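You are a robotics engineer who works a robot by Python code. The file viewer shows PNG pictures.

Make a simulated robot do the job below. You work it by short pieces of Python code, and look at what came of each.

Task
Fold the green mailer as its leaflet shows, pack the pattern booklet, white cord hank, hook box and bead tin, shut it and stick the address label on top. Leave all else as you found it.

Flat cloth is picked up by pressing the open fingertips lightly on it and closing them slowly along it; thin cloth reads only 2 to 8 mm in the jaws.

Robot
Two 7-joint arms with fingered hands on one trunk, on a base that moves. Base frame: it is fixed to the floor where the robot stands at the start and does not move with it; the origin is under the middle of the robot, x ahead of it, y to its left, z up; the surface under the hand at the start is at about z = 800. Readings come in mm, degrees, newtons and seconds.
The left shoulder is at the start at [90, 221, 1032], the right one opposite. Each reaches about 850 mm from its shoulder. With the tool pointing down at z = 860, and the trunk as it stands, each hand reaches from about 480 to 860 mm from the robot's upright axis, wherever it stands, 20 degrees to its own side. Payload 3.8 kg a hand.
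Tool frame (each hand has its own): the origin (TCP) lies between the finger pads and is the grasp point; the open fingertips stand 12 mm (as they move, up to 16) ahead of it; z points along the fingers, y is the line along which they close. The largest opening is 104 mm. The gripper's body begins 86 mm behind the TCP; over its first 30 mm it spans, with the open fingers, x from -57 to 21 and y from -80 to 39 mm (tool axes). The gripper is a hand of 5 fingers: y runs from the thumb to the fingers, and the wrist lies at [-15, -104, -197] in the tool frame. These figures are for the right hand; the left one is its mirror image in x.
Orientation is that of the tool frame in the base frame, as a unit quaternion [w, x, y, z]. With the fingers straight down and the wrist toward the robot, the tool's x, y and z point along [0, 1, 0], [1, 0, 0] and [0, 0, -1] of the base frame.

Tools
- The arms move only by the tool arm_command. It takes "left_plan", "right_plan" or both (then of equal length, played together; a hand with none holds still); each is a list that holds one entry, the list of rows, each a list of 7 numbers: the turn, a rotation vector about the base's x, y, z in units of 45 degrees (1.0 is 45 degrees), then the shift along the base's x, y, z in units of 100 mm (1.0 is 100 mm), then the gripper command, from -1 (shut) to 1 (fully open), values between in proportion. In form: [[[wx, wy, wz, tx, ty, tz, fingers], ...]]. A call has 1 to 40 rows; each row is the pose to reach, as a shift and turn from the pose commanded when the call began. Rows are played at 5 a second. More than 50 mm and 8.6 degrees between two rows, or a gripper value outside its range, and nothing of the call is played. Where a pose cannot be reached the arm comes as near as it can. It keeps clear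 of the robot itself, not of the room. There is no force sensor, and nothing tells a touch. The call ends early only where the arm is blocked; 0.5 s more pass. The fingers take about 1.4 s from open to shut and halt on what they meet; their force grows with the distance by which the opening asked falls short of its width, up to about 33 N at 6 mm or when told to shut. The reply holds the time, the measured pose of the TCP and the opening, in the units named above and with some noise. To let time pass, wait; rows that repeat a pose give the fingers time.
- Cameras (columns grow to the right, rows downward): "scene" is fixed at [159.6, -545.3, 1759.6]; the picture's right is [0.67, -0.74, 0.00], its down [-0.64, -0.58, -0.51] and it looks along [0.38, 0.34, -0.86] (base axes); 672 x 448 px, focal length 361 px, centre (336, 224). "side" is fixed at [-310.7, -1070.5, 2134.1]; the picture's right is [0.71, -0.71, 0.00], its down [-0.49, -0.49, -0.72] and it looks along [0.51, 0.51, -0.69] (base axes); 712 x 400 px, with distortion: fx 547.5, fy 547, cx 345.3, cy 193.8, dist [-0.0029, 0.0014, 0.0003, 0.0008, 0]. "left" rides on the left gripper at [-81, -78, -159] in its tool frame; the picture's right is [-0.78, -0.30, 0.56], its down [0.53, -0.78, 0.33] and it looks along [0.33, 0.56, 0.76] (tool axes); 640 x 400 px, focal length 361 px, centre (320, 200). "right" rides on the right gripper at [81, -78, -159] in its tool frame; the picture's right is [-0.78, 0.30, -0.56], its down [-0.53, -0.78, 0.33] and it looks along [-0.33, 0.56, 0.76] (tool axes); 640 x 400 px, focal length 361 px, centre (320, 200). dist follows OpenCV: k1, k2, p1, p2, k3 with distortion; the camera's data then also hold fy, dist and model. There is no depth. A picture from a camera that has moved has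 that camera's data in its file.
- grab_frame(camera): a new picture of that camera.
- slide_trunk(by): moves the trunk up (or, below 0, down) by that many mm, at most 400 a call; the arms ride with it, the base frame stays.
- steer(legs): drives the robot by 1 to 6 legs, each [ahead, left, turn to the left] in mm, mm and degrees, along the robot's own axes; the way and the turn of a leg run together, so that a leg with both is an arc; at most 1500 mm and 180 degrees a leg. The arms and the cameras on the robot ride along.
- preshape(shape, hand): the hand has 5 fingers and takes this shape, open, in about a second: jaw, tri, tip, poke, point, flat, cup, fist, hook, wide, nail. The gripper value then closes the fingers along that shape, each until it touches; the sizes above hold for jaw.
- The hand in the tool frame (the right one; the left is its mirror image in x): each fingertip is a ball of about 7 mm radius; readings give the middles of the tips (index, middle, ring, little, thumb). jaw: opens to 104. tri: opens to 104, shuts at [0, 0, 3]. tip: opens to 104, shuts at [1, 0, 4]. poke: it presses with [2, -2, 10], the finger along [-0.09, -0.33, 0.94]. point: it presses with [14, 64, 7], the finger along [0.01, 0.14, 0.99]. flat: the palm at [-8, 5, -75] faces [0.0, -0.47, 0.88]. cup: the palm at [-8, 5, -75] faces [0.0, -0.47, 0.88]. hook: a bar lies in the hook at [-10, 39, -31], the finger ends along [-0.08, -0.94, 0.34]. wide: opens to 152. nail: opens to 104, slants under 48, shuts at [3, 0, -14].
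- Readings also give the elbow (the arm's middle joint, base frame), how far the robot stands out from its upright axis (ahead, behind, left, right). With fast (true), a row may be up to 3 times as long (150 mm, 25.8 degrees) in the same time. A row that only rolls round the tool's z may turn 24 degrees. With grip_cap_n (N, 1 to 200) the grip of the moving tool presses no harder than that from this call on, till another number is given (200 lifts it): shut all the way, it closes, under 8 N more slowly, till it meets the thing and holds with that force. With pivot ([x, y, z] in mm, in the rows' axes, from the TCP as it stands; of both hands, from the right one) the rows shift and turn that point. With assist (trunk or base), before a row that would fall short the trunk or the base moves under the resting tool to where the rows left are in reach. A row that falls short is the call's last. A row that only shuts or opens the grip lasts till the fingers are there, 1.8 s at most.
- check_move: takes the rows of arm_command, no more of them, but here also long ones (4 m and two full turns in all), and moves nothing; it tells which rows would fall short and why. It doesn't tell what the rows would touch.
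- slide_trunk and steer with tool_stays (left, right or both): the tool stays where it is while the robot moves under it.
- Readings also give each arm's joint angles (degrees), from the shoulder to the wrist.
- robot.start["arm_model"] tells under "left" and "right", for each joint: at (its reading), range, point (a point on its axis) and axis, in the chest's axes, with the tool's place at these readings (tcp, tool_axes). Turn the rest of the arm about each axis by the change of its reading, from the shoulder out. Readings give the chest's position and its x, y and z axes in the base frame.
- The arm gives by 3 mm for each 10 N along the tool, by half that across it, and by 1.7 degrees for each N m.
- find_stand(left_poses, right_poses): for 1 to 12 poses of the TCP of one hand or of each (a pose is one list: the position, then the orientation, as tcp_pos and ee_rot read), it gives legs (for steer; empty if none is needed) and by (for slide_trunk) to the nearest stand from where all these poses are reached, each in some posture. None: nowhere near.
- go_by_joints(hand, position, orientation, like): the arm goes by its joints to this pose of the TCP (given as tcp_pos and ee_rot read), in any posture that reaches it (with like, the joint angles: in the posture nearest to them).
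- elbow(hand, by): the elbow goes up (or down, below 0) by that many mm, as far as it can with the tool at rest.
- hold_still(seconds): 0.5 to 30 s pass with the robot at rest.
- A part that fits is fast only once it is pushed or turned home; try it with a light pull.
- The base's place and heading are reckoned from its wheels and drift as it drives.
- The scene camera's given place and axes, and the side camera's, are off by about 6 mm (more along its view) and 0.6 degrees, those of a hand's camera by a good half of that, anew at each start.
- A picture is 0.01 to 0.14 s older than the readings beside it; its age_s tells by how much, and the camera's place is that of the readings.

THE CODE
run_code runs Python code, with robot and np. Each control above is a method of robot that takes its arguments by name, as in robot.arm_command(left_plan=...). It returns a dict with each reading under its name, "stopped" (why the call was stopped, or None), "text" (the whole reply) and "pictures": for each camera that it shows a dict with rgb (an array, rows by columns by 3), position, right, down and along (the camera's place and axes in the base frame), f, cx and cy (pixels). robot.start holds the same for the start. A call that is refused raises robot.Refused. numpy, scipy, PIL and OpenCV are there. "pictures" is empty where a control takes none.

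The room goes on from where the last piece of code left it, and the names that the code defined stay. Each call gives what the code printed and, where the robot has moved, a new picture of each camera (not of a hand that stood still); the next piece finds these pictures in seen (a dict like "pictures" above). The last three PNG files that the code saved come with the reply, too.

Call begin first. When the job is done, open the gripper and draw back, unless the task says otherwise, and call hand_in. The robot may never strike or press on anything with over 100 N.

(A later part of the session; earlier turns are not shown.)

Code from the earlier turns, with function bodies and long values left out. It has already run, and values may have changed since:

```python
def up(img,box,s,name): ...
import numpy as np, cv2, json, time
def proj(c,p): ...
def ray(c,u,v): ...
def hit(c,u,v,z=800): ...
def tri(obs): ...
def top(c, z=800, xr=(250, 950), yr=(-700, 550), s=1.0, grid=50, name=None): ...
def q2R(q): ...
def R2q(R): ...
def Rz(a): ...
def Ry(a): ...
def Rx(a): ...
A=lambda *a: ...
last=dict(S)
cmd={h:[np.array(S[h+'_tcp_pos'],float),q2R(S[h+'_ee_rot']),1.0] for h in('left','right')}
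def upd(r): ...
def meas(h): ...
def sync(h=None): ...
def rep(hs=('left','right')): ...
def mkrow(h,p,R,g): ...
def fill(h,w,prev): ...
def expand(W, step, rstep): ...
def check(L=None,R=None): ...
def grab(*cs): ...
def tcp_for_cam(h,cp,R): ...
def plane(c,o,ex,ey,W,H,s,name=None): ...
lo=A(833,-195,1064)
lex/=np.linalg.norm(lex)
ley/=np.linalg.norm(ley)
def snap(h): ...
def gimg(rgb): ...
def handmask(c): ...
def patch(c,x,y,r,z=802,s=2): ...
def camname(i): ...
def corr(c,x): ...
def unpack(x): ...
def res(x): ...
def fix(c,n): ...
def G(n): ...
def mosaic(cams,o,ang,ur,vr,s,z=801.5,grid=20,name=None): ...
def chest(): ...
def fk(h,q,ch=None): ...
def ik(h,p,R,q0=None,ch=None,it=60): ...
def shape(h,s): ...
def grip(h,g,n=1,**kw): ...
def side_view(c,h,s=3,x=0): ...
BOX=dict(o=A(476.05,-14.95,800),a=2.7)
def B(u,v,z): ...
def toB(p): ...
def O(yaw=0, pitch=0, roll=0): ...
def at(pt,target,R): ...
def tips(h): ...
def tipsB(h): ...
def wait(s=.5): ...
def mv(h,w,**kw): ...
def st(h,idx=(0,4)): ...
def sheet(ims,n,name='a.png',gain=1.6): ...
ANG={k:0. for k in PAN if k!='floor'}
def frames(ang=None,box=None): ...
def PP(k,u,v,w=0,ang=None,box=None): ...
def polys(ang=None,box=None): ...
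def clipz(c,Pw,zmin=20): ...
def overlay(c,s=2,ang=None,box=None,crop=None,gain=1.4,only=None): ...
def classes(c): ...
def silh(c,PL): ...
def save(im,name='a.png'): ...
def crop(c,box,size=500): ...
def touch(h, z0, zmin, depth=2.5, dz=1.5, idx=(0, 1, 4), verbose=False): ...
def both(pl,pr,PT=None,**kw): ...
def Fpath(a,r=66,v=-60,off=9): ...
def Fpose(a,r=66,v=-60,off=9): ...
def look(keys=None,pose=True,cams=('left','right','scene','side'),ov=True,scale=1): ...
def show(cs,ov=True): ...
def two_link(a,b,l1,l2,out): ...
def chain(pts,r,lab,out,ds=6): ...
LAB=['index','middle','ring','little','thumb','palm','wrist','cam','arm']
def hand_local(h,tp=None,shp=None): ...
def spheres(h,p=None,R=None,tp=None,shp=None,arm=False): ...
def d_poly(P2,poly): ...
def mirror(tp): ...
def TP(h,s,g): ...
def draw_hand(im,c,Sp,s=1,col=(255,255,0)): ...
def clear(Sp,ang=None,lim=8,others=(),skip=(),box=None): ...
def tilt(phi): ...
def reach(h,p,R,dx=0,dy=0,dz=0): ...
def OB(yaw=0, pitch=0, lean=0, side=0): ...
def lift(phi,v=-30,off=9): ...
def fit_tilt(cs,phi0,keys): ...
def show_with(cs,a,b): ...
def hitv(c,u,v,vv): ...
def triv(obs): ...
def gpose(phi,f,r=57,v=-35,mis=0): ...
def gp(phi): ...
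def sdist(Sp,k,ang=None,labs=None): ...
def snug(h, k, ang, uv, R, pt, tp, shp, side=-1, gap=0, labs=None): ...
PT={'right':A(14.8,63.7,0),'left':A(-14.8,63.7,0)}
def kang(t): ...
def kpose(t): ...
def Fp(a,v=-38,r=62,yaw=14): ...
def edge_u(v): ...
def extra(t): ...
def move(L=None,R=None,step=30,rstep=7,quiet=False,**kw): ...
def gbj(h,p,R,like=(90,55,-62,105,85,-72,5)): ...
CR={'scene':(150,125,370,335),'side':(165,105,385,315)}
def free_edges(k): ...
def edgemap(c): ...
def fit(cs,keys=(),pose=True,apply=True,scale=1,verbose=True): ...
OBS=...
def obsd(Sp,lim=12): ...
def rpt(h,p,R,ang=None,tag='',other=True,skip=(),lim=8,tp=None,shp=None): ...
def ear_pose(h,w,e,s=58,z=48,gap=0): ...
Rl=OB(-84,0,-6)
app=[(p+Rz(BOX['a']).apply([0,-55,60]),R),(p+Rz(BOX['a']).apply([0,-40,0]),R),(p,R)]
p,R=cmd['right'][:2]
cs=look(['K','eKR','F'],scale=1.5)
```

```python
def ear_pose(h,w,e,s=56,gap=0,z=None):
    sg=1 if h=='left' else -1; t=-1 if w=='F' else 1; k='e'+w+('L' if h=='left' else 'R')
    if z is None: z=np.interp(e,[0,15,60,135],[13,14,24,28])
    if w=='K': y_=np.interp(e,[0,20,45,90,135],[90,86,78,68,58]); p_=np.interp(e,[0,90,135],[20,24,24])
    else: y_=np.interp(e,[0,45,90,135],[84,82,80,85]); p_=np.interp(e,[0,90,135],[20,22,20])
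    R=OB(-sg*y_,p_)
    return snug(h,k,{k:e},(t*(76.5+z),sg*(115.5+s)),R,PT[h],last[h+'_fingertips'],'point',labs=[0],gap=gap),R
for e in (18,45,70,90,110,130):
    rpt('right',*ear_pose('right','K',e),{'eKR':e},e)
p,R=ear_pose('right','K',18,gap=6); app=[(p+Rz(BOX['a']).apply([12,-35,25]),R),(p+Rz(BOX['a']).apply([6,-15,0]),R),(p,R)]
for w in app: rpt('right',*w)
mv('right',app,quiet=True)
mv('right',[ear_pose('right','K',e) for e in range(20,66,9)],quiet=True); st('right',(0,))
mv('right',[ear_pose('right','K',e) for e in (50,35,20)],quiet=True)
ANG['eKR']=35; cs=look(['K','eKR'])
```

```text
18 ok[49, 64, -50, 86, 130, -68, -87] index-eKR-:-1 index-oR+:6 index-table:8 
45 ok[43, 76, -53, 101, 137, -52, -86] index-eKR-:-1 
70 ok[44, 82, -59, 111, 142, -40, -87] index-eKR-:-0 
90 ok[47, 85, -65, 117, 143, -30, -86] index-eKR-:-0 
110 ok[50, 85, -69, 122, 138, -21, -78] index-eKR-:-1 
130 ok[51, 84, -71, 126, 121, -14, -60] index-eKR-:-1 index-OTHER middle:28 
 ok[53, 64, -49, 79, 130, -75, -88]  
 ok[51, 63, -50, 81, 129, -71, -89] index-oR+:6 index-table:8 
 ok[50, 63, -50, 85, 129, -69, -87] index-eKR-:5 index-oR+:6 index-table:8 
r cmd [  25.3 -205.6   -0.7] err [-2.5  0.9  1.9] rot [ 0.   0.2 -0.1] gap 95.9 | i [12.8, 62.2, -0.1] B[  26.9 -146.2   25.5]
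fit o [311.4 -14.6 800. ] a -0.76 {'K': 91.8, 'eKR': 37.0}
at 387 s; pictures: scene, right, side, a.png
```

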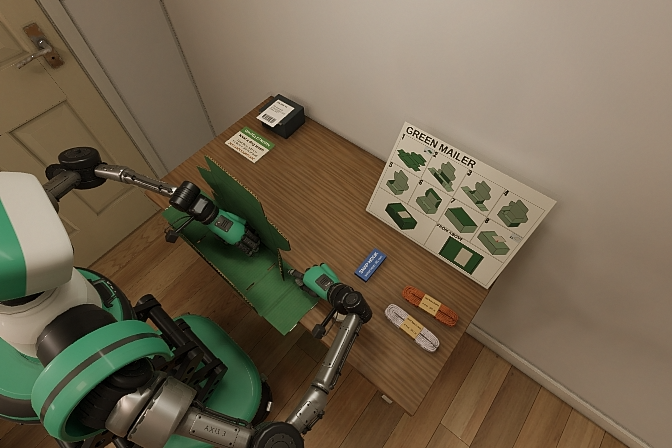

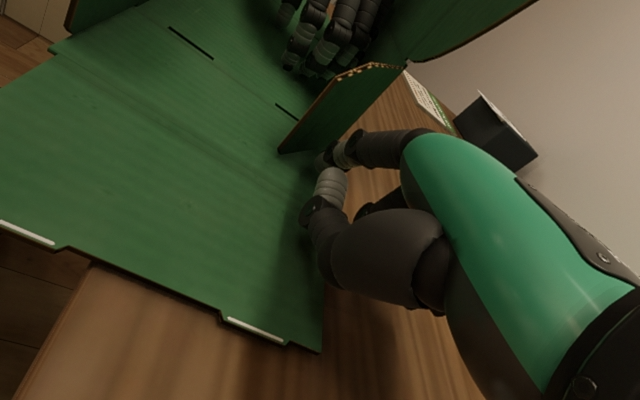

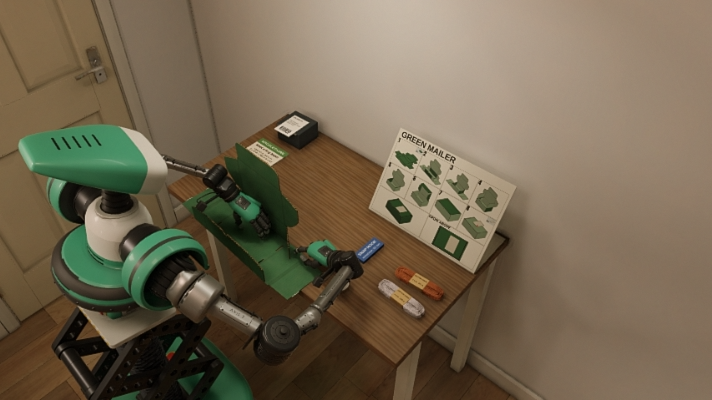

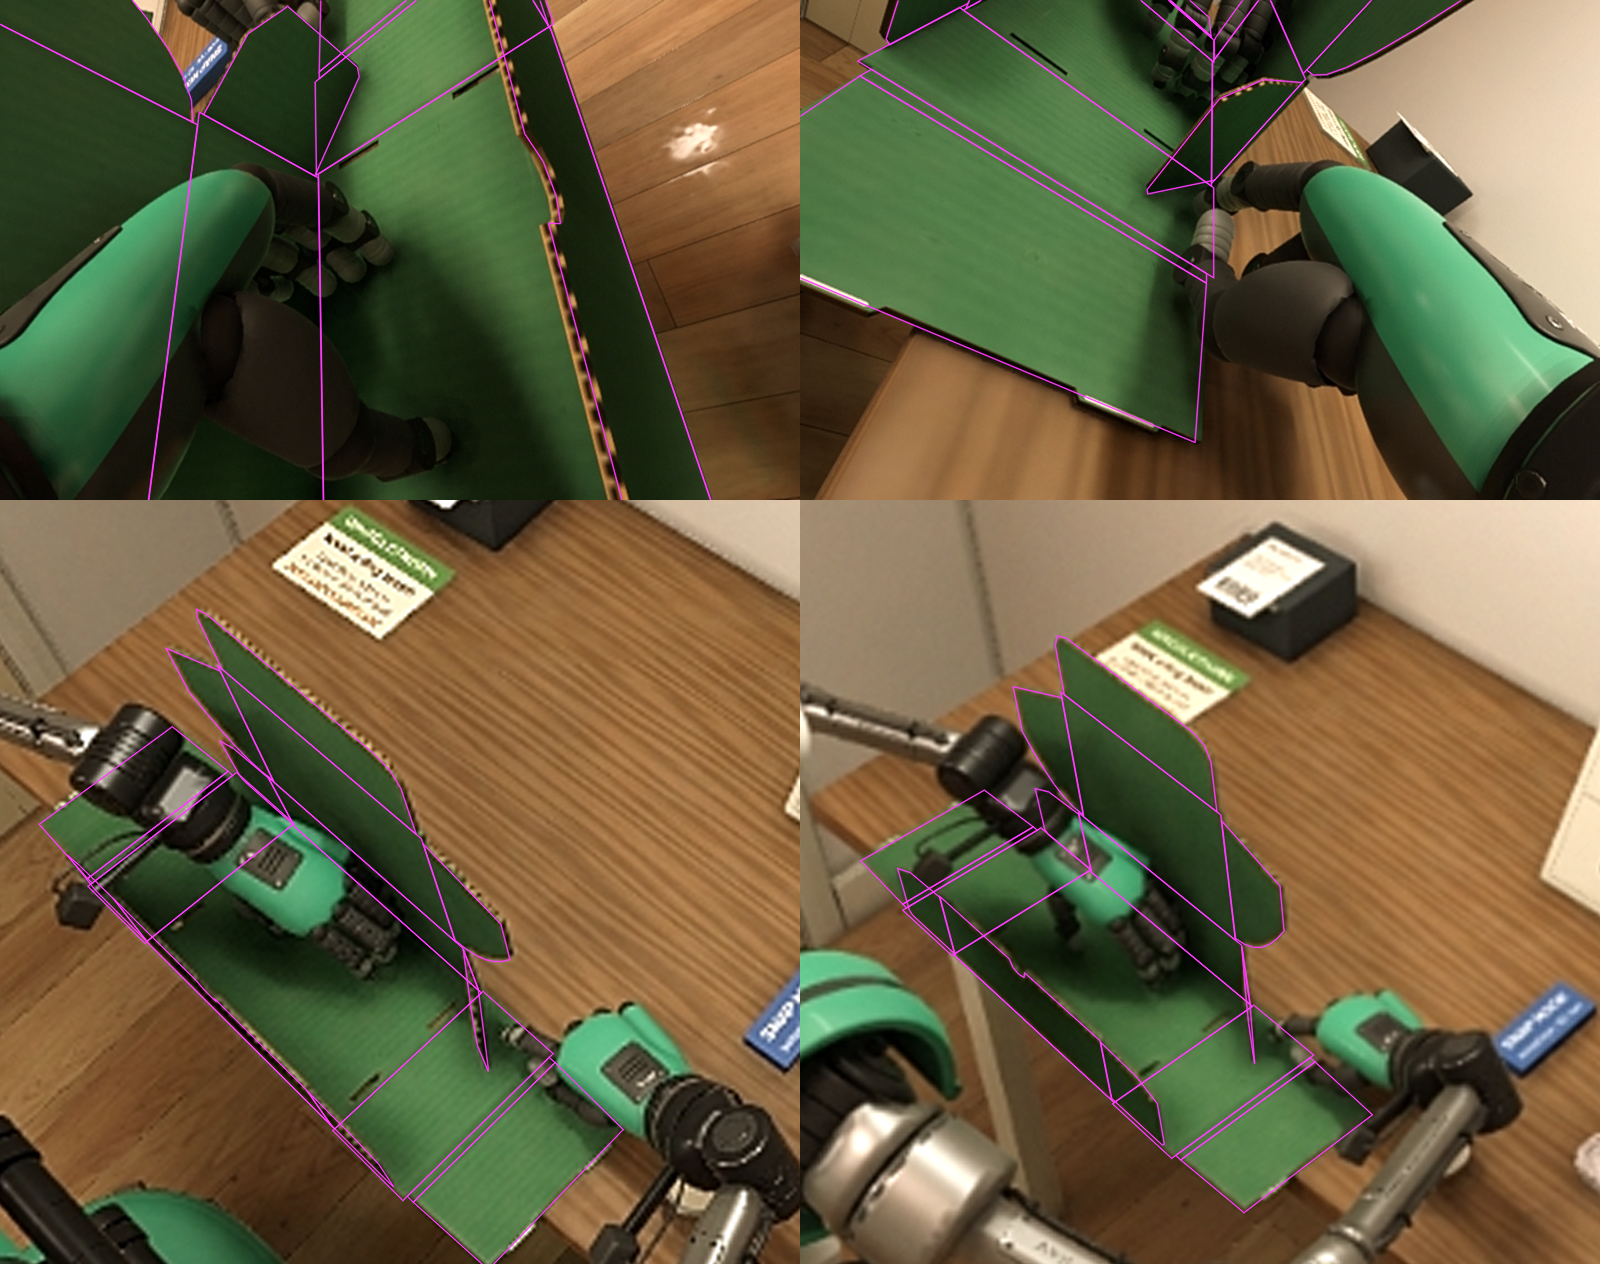

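```python
def rehold(h,u,v,R,depth=6):
    p=cmd[h][0].copy(); p[2]=826
    mv(h,[(p,),(B(u,v,26),R),(B(u,v,13),R)],quiet=True); touch(h,9,3,depth=depth)
rehold('left',0,32,OB(-84,0,-6))
mv('right',[ear_pose('right','K',e) for e in list(range(35,136,10))+[136,136]+list(range(120,59,-15))],quiet=True); wait(1)
ANG['eKR']=90; cs=look(['K','eKR'])
```

```text
l cmd [ 0.  32.   7.5] err [-0.2  2.3  7.2] rot [-0.1 -0.1  0. ] gap 73.3 | i [-6.7, 42.1, 3.6] B[-2.  -8.3 11. ] | m [11.2, 44.1, 4.4] B[16.  -8.4 12.1] | t [0.1, -44.8, 2.5] B[-4.5 78.8 11.6]
fit o [311.6 -14.5 800. ] a -0.66 {'K': 89.7, 'eKR': 87.0}
at 394 s; pictures: scene, right, left, side, a.png
```

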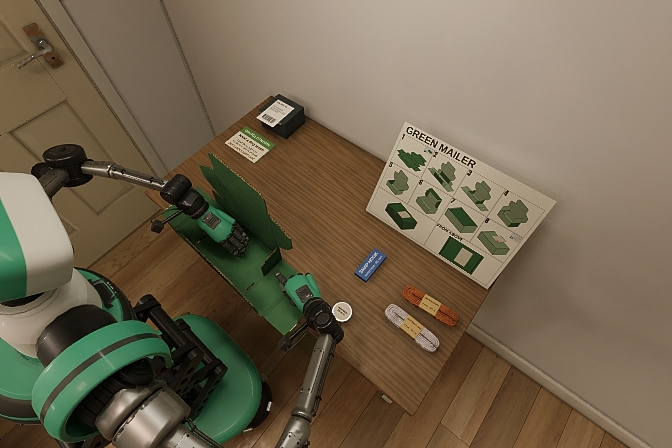

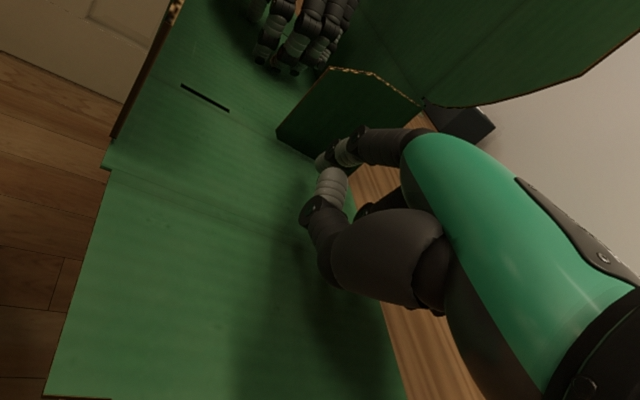

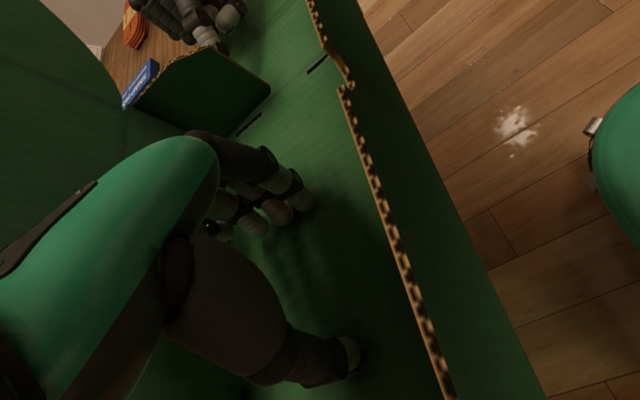

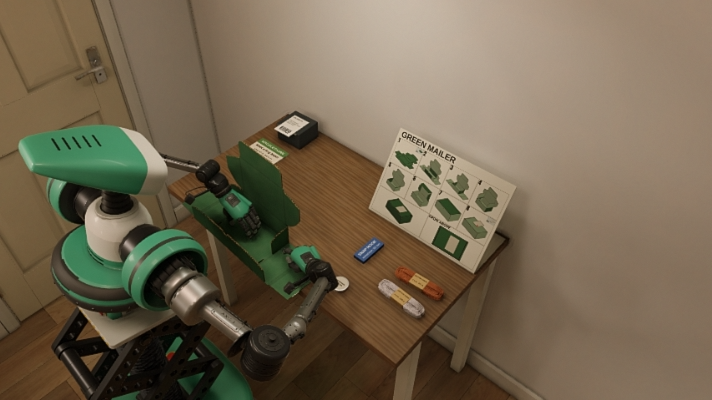

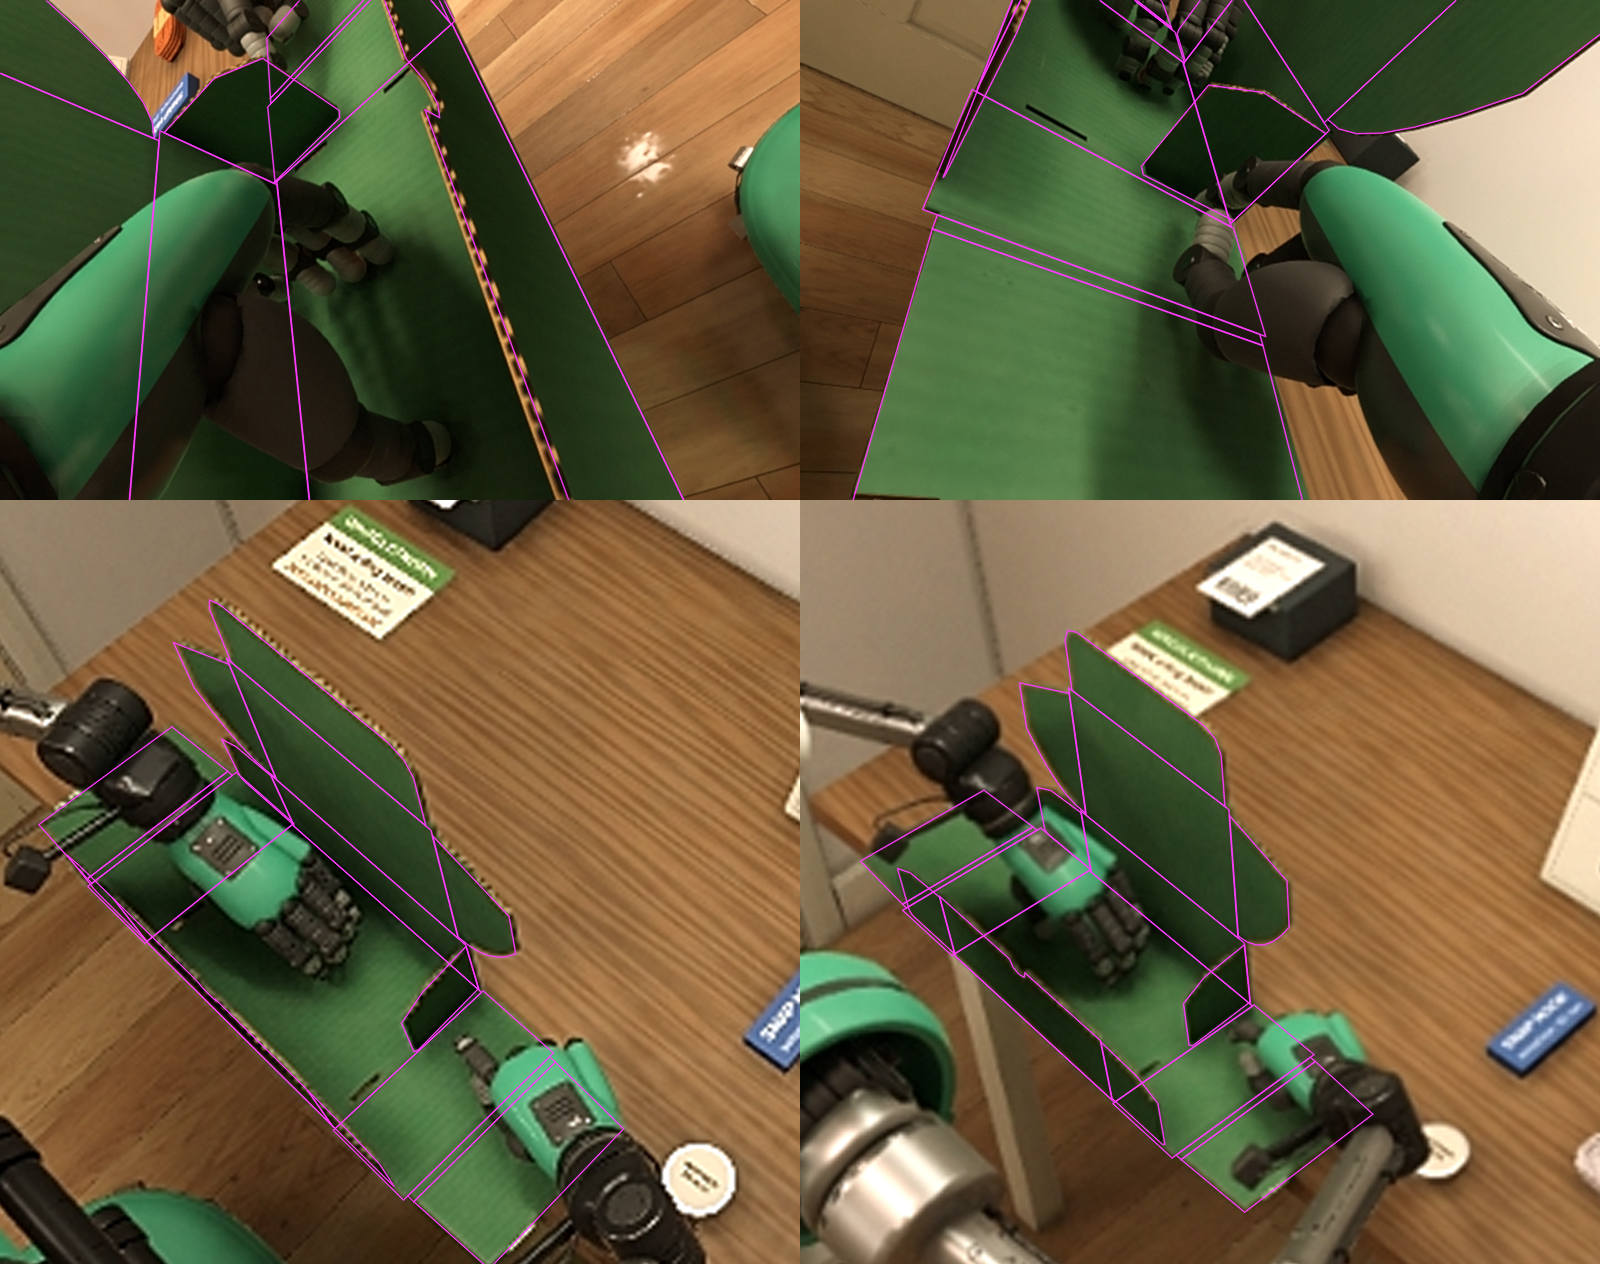

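```python
import inspect
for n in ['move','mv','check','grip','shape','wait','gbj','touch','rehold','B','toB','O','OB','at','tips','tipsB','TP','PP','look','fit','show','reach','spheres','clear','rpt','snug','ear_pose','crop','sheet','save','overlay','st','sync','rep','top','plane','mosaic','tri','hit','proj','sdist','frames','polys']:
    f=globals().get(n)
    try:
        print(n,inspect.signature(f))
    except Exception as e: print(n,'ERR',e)
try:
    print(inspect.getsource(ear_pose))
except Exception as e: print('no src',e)
print(BOX,ANG,PT,CR)
r=look(['eKR','F','K'])
```

```text
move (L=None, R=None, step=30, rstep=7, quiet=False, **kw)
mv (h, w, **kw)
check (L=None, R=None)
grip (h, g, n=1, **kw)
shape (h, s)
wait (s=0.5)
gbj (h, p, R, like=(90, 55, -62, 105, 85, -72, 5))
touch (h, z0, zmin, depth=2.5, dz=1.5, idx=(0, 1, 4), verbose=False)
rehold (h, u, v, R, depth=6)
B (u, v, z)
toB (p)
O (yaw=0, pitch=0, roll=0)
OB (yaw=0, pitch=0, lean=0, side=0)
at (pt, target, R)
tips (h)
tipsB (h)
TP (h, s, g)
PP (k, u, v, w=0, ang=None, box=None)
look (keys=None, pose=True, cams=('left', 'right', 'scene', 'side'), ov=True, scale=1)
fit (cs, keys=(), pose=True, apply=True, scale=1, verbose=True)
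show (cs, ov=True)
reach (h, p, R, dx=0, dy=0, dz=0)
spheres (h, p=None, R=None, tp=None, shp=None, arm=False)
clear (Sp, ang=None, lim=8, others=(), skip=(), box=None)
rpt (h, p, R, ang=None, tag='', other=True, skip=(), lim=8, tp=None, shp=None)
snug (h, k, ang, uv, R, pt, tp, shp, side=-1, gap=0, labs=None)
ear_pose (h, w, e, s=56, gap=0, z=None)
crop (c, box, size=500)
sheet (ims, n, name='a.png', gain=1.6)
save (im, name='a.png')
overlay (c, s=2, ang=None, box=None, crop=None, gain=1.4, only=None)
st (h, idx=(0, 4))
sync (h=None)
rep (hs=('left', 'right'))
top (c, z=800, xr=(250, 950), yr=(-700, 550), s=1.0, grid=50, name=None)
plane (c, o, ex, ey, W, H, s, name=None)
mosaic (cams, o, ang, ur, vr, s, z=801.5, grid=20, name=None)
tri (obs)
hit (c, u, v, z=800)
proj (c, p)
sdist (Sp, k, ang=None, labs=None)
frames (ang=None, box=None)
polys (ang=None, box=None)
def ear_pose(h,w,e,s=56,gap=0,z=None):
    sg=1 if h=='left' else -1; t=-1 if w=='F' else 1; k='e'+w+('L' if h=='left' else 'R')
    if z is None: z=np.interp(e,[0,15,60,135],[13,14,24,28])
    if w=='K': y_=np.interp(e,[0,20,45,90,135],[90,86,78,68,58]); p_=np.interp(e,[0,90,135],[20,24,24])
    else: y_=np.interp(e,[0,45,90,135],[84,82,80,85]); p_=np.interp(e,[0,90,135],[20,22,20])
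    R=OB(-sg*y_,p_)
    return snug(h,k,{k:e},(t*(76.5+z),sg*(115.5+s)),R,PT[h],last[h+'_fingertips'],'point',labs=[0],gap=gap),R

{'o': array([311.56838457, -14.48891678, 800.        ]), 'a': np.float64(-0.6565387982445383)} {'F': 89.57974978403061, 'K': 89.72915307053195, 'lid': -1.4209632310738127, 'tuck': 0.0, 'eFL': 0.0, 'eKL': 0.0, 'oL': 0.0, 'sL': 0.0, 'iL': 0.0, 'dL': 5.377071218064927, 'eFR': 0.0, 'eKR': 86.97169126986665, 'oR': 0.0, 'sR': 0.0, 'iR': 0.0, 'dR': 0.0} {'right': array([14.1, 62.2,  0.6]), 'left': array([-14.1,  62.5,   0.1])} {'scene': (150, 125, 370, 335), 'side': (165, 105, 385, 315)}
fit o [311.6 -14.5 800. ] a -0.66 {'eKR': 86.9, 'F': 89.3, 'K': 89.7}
at 394 s; pictures: a.png
```

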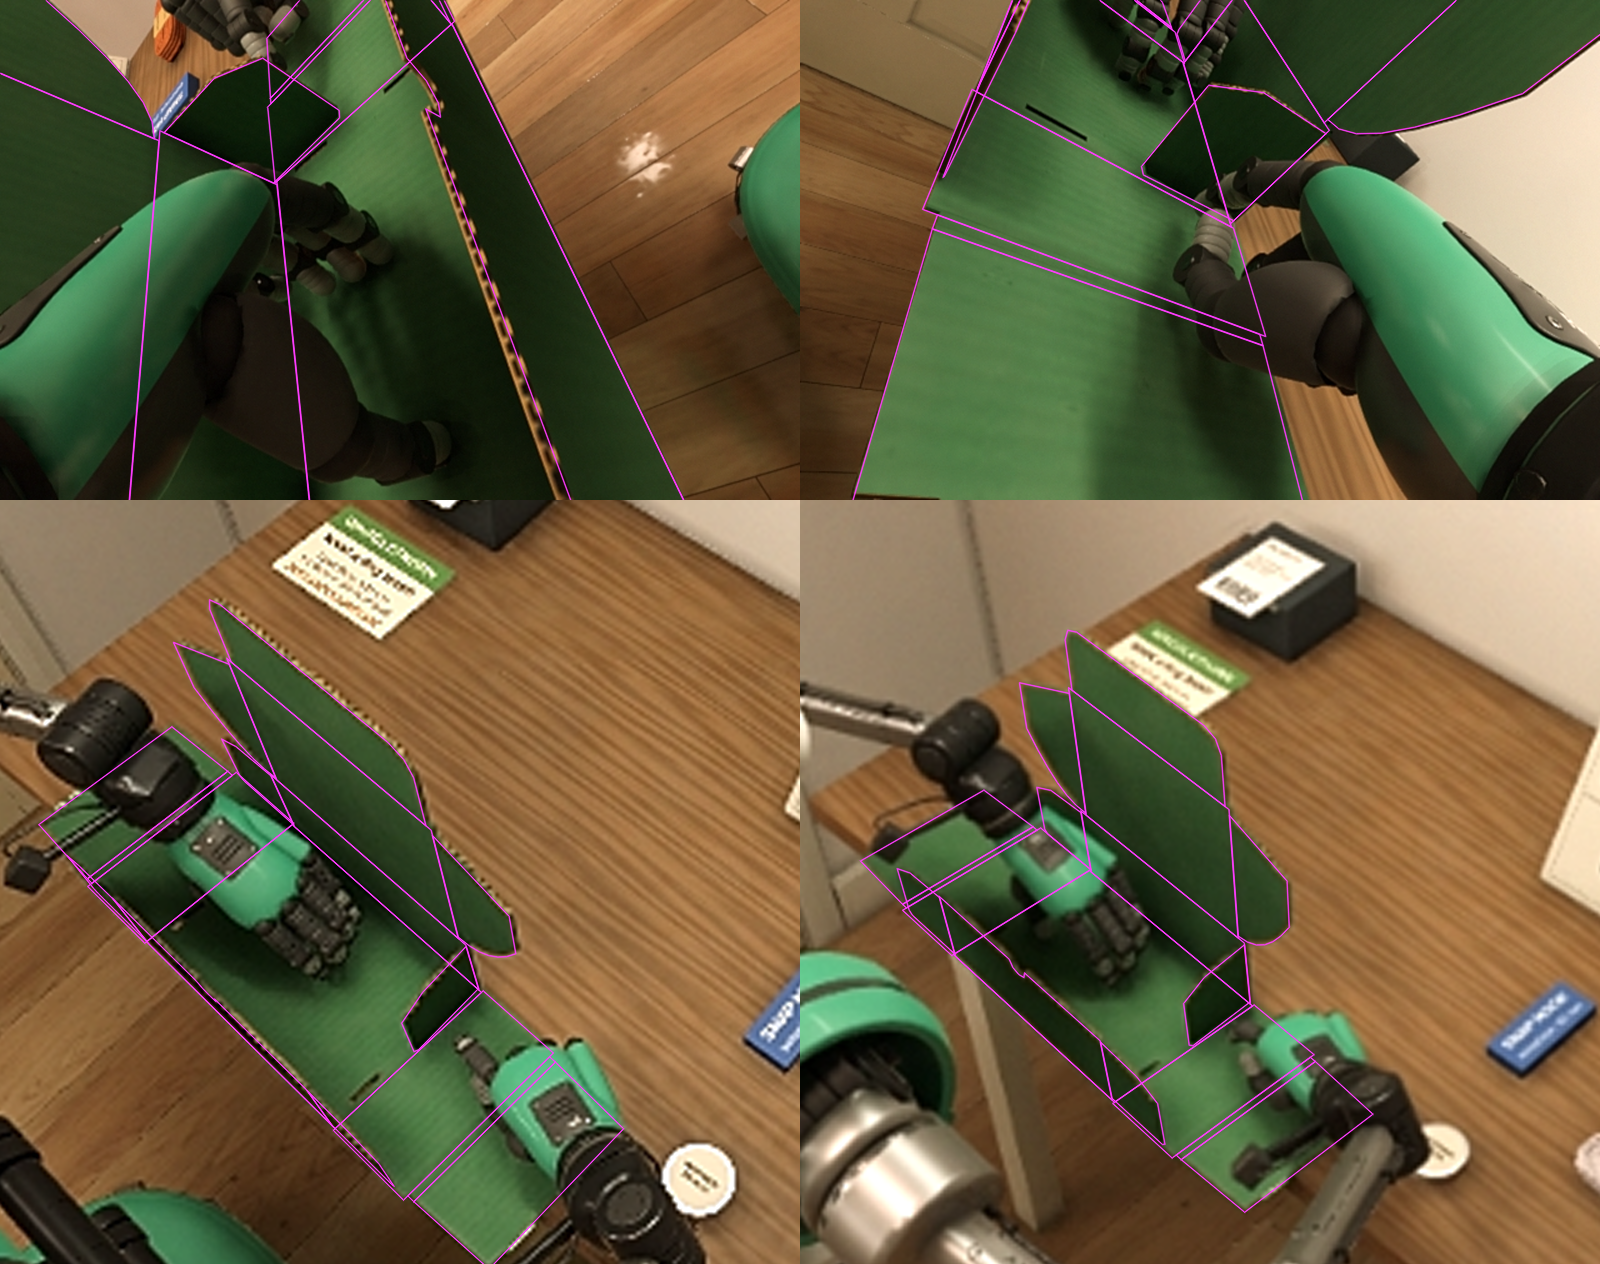

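```python
print(toB(meas('right')[0]), last['right_fingertips'])
for e in [0,15,30,45,60,75,90,105,120,136]:
    p,R=ear_pose('right','F',e)
    rpt('right',p,R,{'eFR':e},tag=f'{e} {toB(p).round()}')
p,R=ear_pose('right','F',0,gap=8)
rpt('right',p+[0,0,110],R,tag='above')
for dz in (80,50,25): rpt('right',p+[0,0,dz],R,tag=f'above{dz}')
check(R=[(cmd['right'][0]+[0,-20,130],),(p+[0,0,130],R),(p,R)]+[ear_pose('right','F',e) for e in (30,60,90,136)])
```

```text
[  26.63884624 -209.81803682    0.5       ] [[14.3, 61.1, 0.7], [-9.6, -6.9, -56.9], [-25.4, -9.3, -62.1], [-36.8, -10.2, -66.2], [18.2, 30.6, -27.5]]
0 [ -77. -231.   -7.] ok[69, 96, -90, 120, 146, -48, -100] index-eFR-:-0 index-oR+:6 
15 [ -62. -231.   -6.] ok[66, 94, -86, 118, 147, -48, -100] index-eFR-:-1 index-oR+:5 
30 [ -48. -227.   -3.] ok[63, 92, -81, 116, 147, -48, -98] index-eFR-:-1 
45 [ -36. -220.    0.] ok[58, 90, -75, 115, 146, -47, -96] index-eFR-:-0 
60 [ -27. -209.    3.] ok[54, 88, -70, 115, 144, -46, -93] index-eFR-:-0 
75 [ -20. -196.    4.] ok[50, 86, -65, 115, 142, -44, -90] index-eFR-:-0 
90 [ -17. -182.    4.] ok[48, 85, -63, 117, 140, -42, -87] index-eFR-:-0 
105 [ -15. -167.    6.] ok[47, 82, -60, 117, 135, -43, -82] index-eFR-:-0 
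120 [ -18. -153.    7.] ok[48, 80, -60, 118, 131, -44, -79] index-eFR-:-1 
136 [ -24. -140.    9.] ok[49, 78, -60, 119, 128, -44, -76] index-eFR-:-1 ring-eKR-:-4 little-eKR-:7 
above ok[84, 106, -85, 129, 145, -59, -84]  
above80 ok[80, 104, -87, 128, 144, -55, -89]  
above50 ok[77, 102, -90, 126, 144, -52, -93] index-eFR-:7 
above25 ok[75, 100, -92, 124, 145, -50, -97] index-eFR-:7 
every row is in reach
right fingertips at the last pose, as now bent (base frame): [[275.0, -95.0, 830.0], [291.0, -181.0, 860.0], [305.0, -187.0, 864.0], [317.0, -190.0, 869.0], [268.0, -133.0, 845.0]]
at 394 s; pictures: scene, side
```

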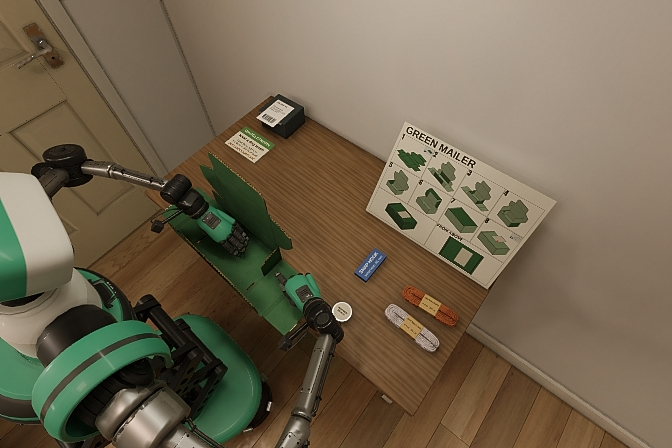

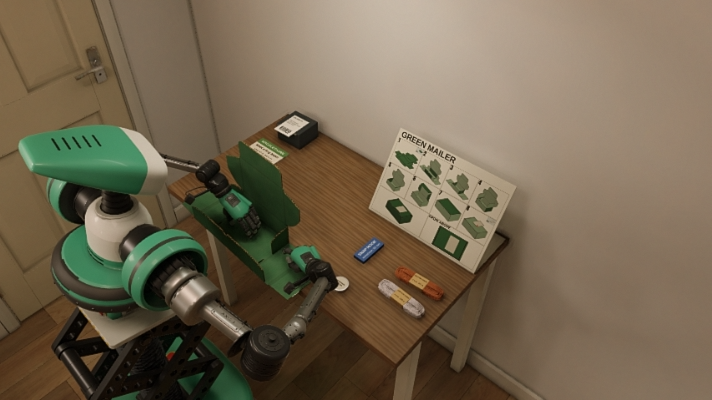

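```python
p,R=ear_pose('right','F',0,gap=8)
c=cmd['right'][0].copy()
mv('right',[(c+[0,-25,10],),(c+[0,-35,120],),(p+[-8,-10,125],R),(p+[-8,0,40],),(p,)])
print(tipsB('right').round())
cs=look(['eKR','F','eFR'])
```

```text
right p [ 220.1 -244.5  792.9] err [-4.1  0.3 -0.2] rerr [ 0.2 -0.2 -0. ] gap 95.8 point J [49, 98, -72, 122, 150, -46, -105] elb [-37, -514, 1126]
[[ -97. -172.   13.]
 [ -82. -258.   44.]
 [ -67. -264.   48.]
 [ -56. -267.   52.]
 [-105. -210.   29.]]
fit o [311.5 -14.4 800. ] a -0.65 {'eKR': 87.4, 'F': 89.5, 'eFR': -2.0}
at 398 s; pictures: scene, right, side, a.png
```

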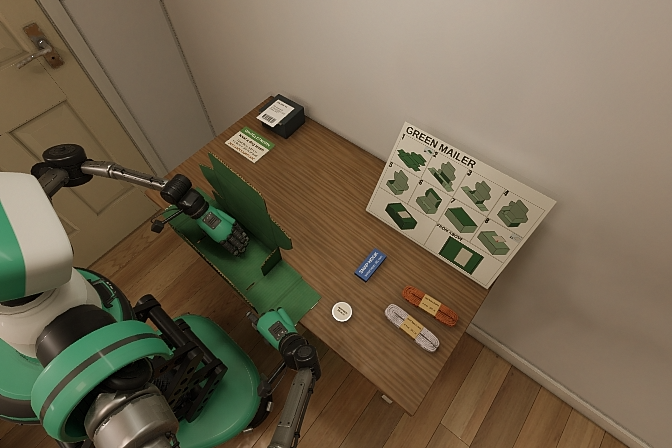

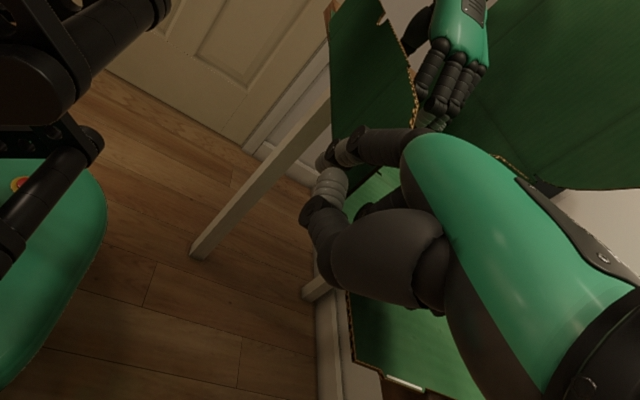

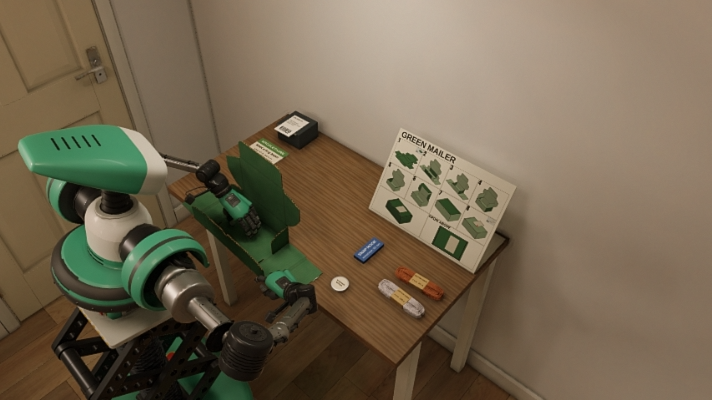

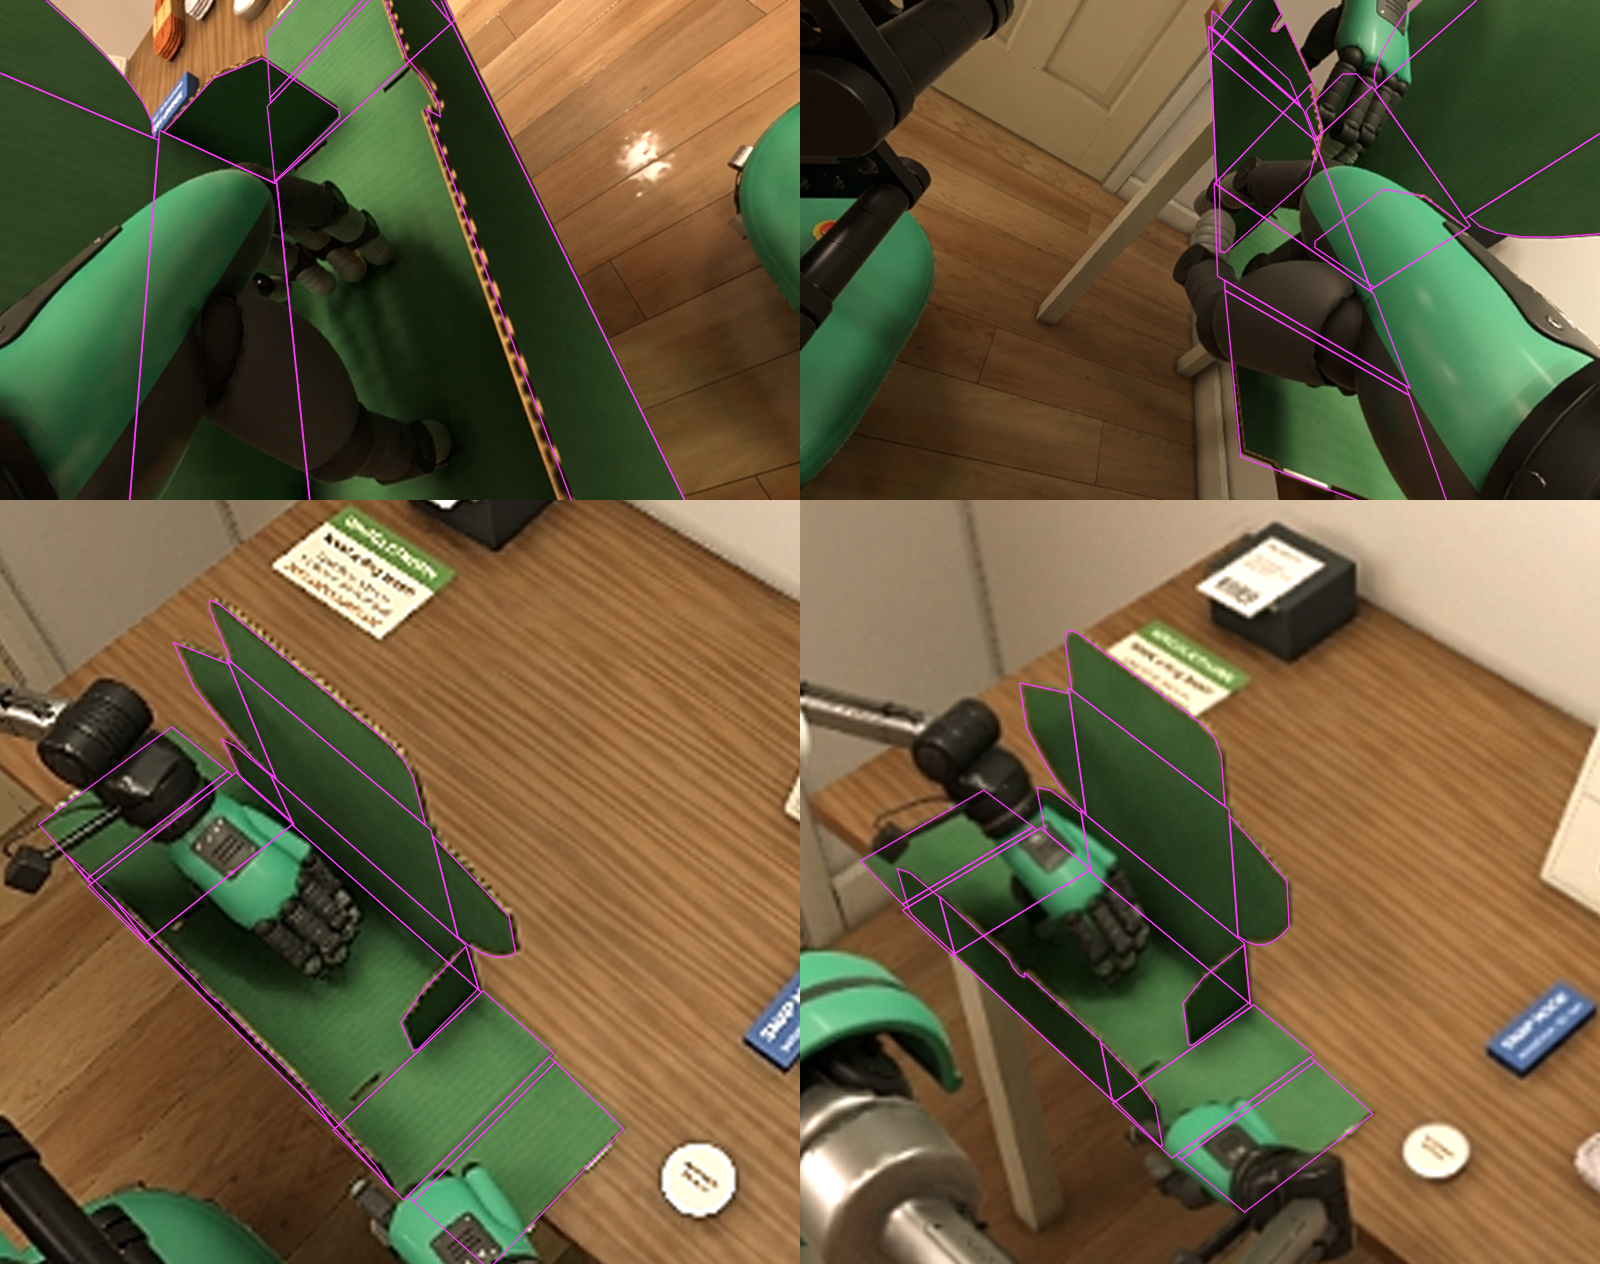

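```python
W=[ear_pose('right','F',e) for e in list(range(0,136,10))+[136,136,120,100,80,60]]
mv('right',W)
cs=look(['eKR','F','eFR','K'],scale=1) if False else None
ANG['eFR']=86
cs=look(['eKR','F','eFR','K'])
```

```text
right p [ 280.1 -223.2  805.2] err [-2.5  0.1  1.9] rerr [ 0.3 -0.2 -0.1] gap 95.8 point J [48, 89, -65, 116, 146, -46, -94] elb [-5, -514, 1091]
fit o [312.4 -15.1 800. ] a -0.64 {'eKR': 86.7, 'F': 86.4, 'eFR': 90.4, 'K': 89.8}
at 402 s; pictures: scene, right, side, a.png
```

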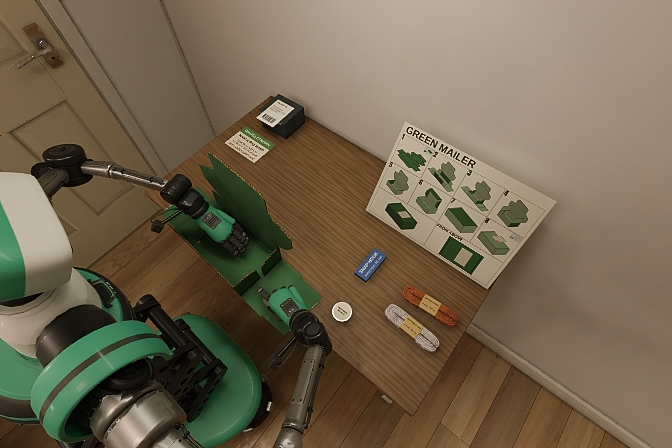

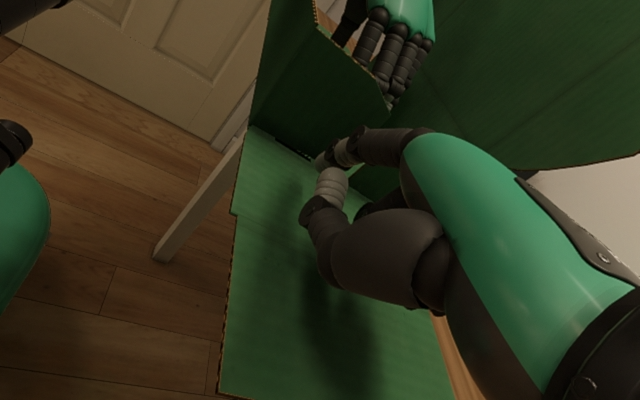

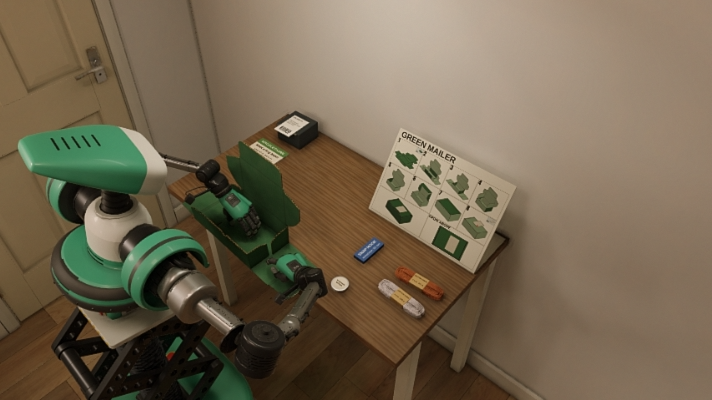

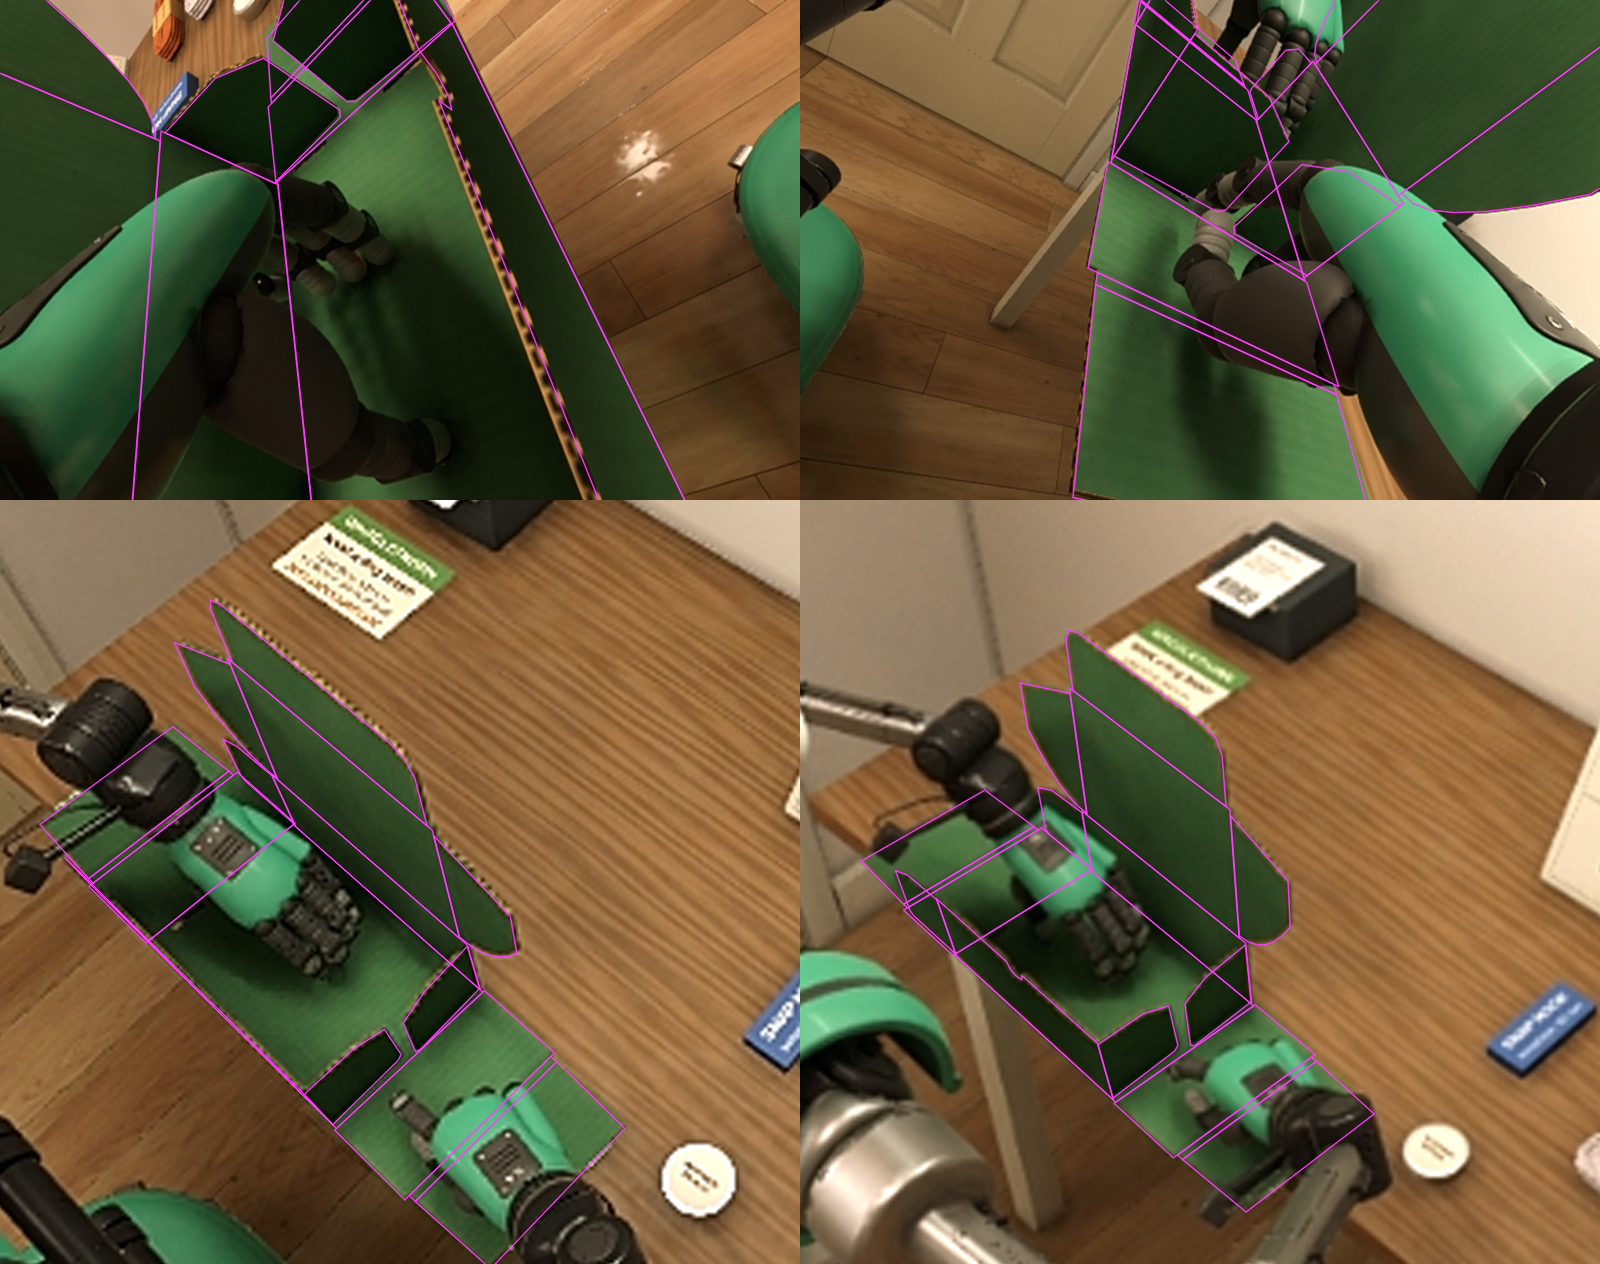

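```python
c=cmd['right'][0].copy()
Rr=OB(84,0,-6)
mv('right',[(c+[0,-25,10],),(c+[0,-35,150],),(B(0,-230,170),Rr)])
shape('right','jaw'); grip('right',0.4,n=1)
print(last['right_fingertips'], last['left_fingertips'])
for v in (-32,-20,-10,0):
    for z in (100,50,7):
        rpt('right',B(0,v,z),Rr,tag=f'{v} {z}',other=False)
```

```text
right p [ 307.3 -245.   971.4] err [-2.5  0.1  1.4] rerr [-0.3 -0.2 -0.1] gap 95.8 point J [65, 85, -42, 122, 119, -73, -51] elb [8, -509, 1098]
[[6.0, 42.0, 3.6], [-10.9, 43.0, 3.9], [-27.3, 44.1, 1.4], [-42.6, 44.7, -12.8], [-0.2, -42.8, 3.0]] [[-5.6, 43.1, 3.9], [11.2, 44.1, 4.4], [26.2, 43.8, 0.2], [43.4, 44.9, -13.4], [0.5, -44.2, 3.0]]
-32 100 ok[80, 54, -69, 126, 87, -62, -18]  
-32 50 ok[74, 54, -73, 125, 81, -57, -20]  
-32 7 ok[70, 54, -76, 123, 77, -53, -22] index-floor+:-6 middle-floor+:-5 ring-floor+:-0 thumb-floor+:-6 thumb-table:-4 
-20 100 ok[80, 52, -70, 125, 85, -62, -16]  
-20 50 ok[75, 52, -73, 124, 80, -57, -18]  
-20 7 ok[71, 52, -76, 122, 75, -53, -20] index-floor+:-6 middle-floor+:-5 ring-floor+:-0 thumb-floor+:-6 thumb-table:-4 
-10 100 ok[81, 50, -71, 125, 84, -62, -14]  
-10 50 ok[76, 50, -74, 124, 79, -58, -16]  
-10 7 ok[71, 50, -77, 121, 74, -54, -18] index-floor+:-6 middle-floor+:-5 ring-floor+:-0 thumb-floor+:-6 thumb-table:-4 
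0 100 ok[81, 48, -71, 124, 83, -62, -13]  
0 50 ok[76, 48, -75, 123, 77, -58, -15]  
0 7 ok[72, 48, -77, 121, 73, -54, -17] index-floor+:-6 middle-floor+:-5 ring-floor+:-0 thumb-floor+:-6 thumb-table:-4
at 407 s; pictures: scene, right, side
```

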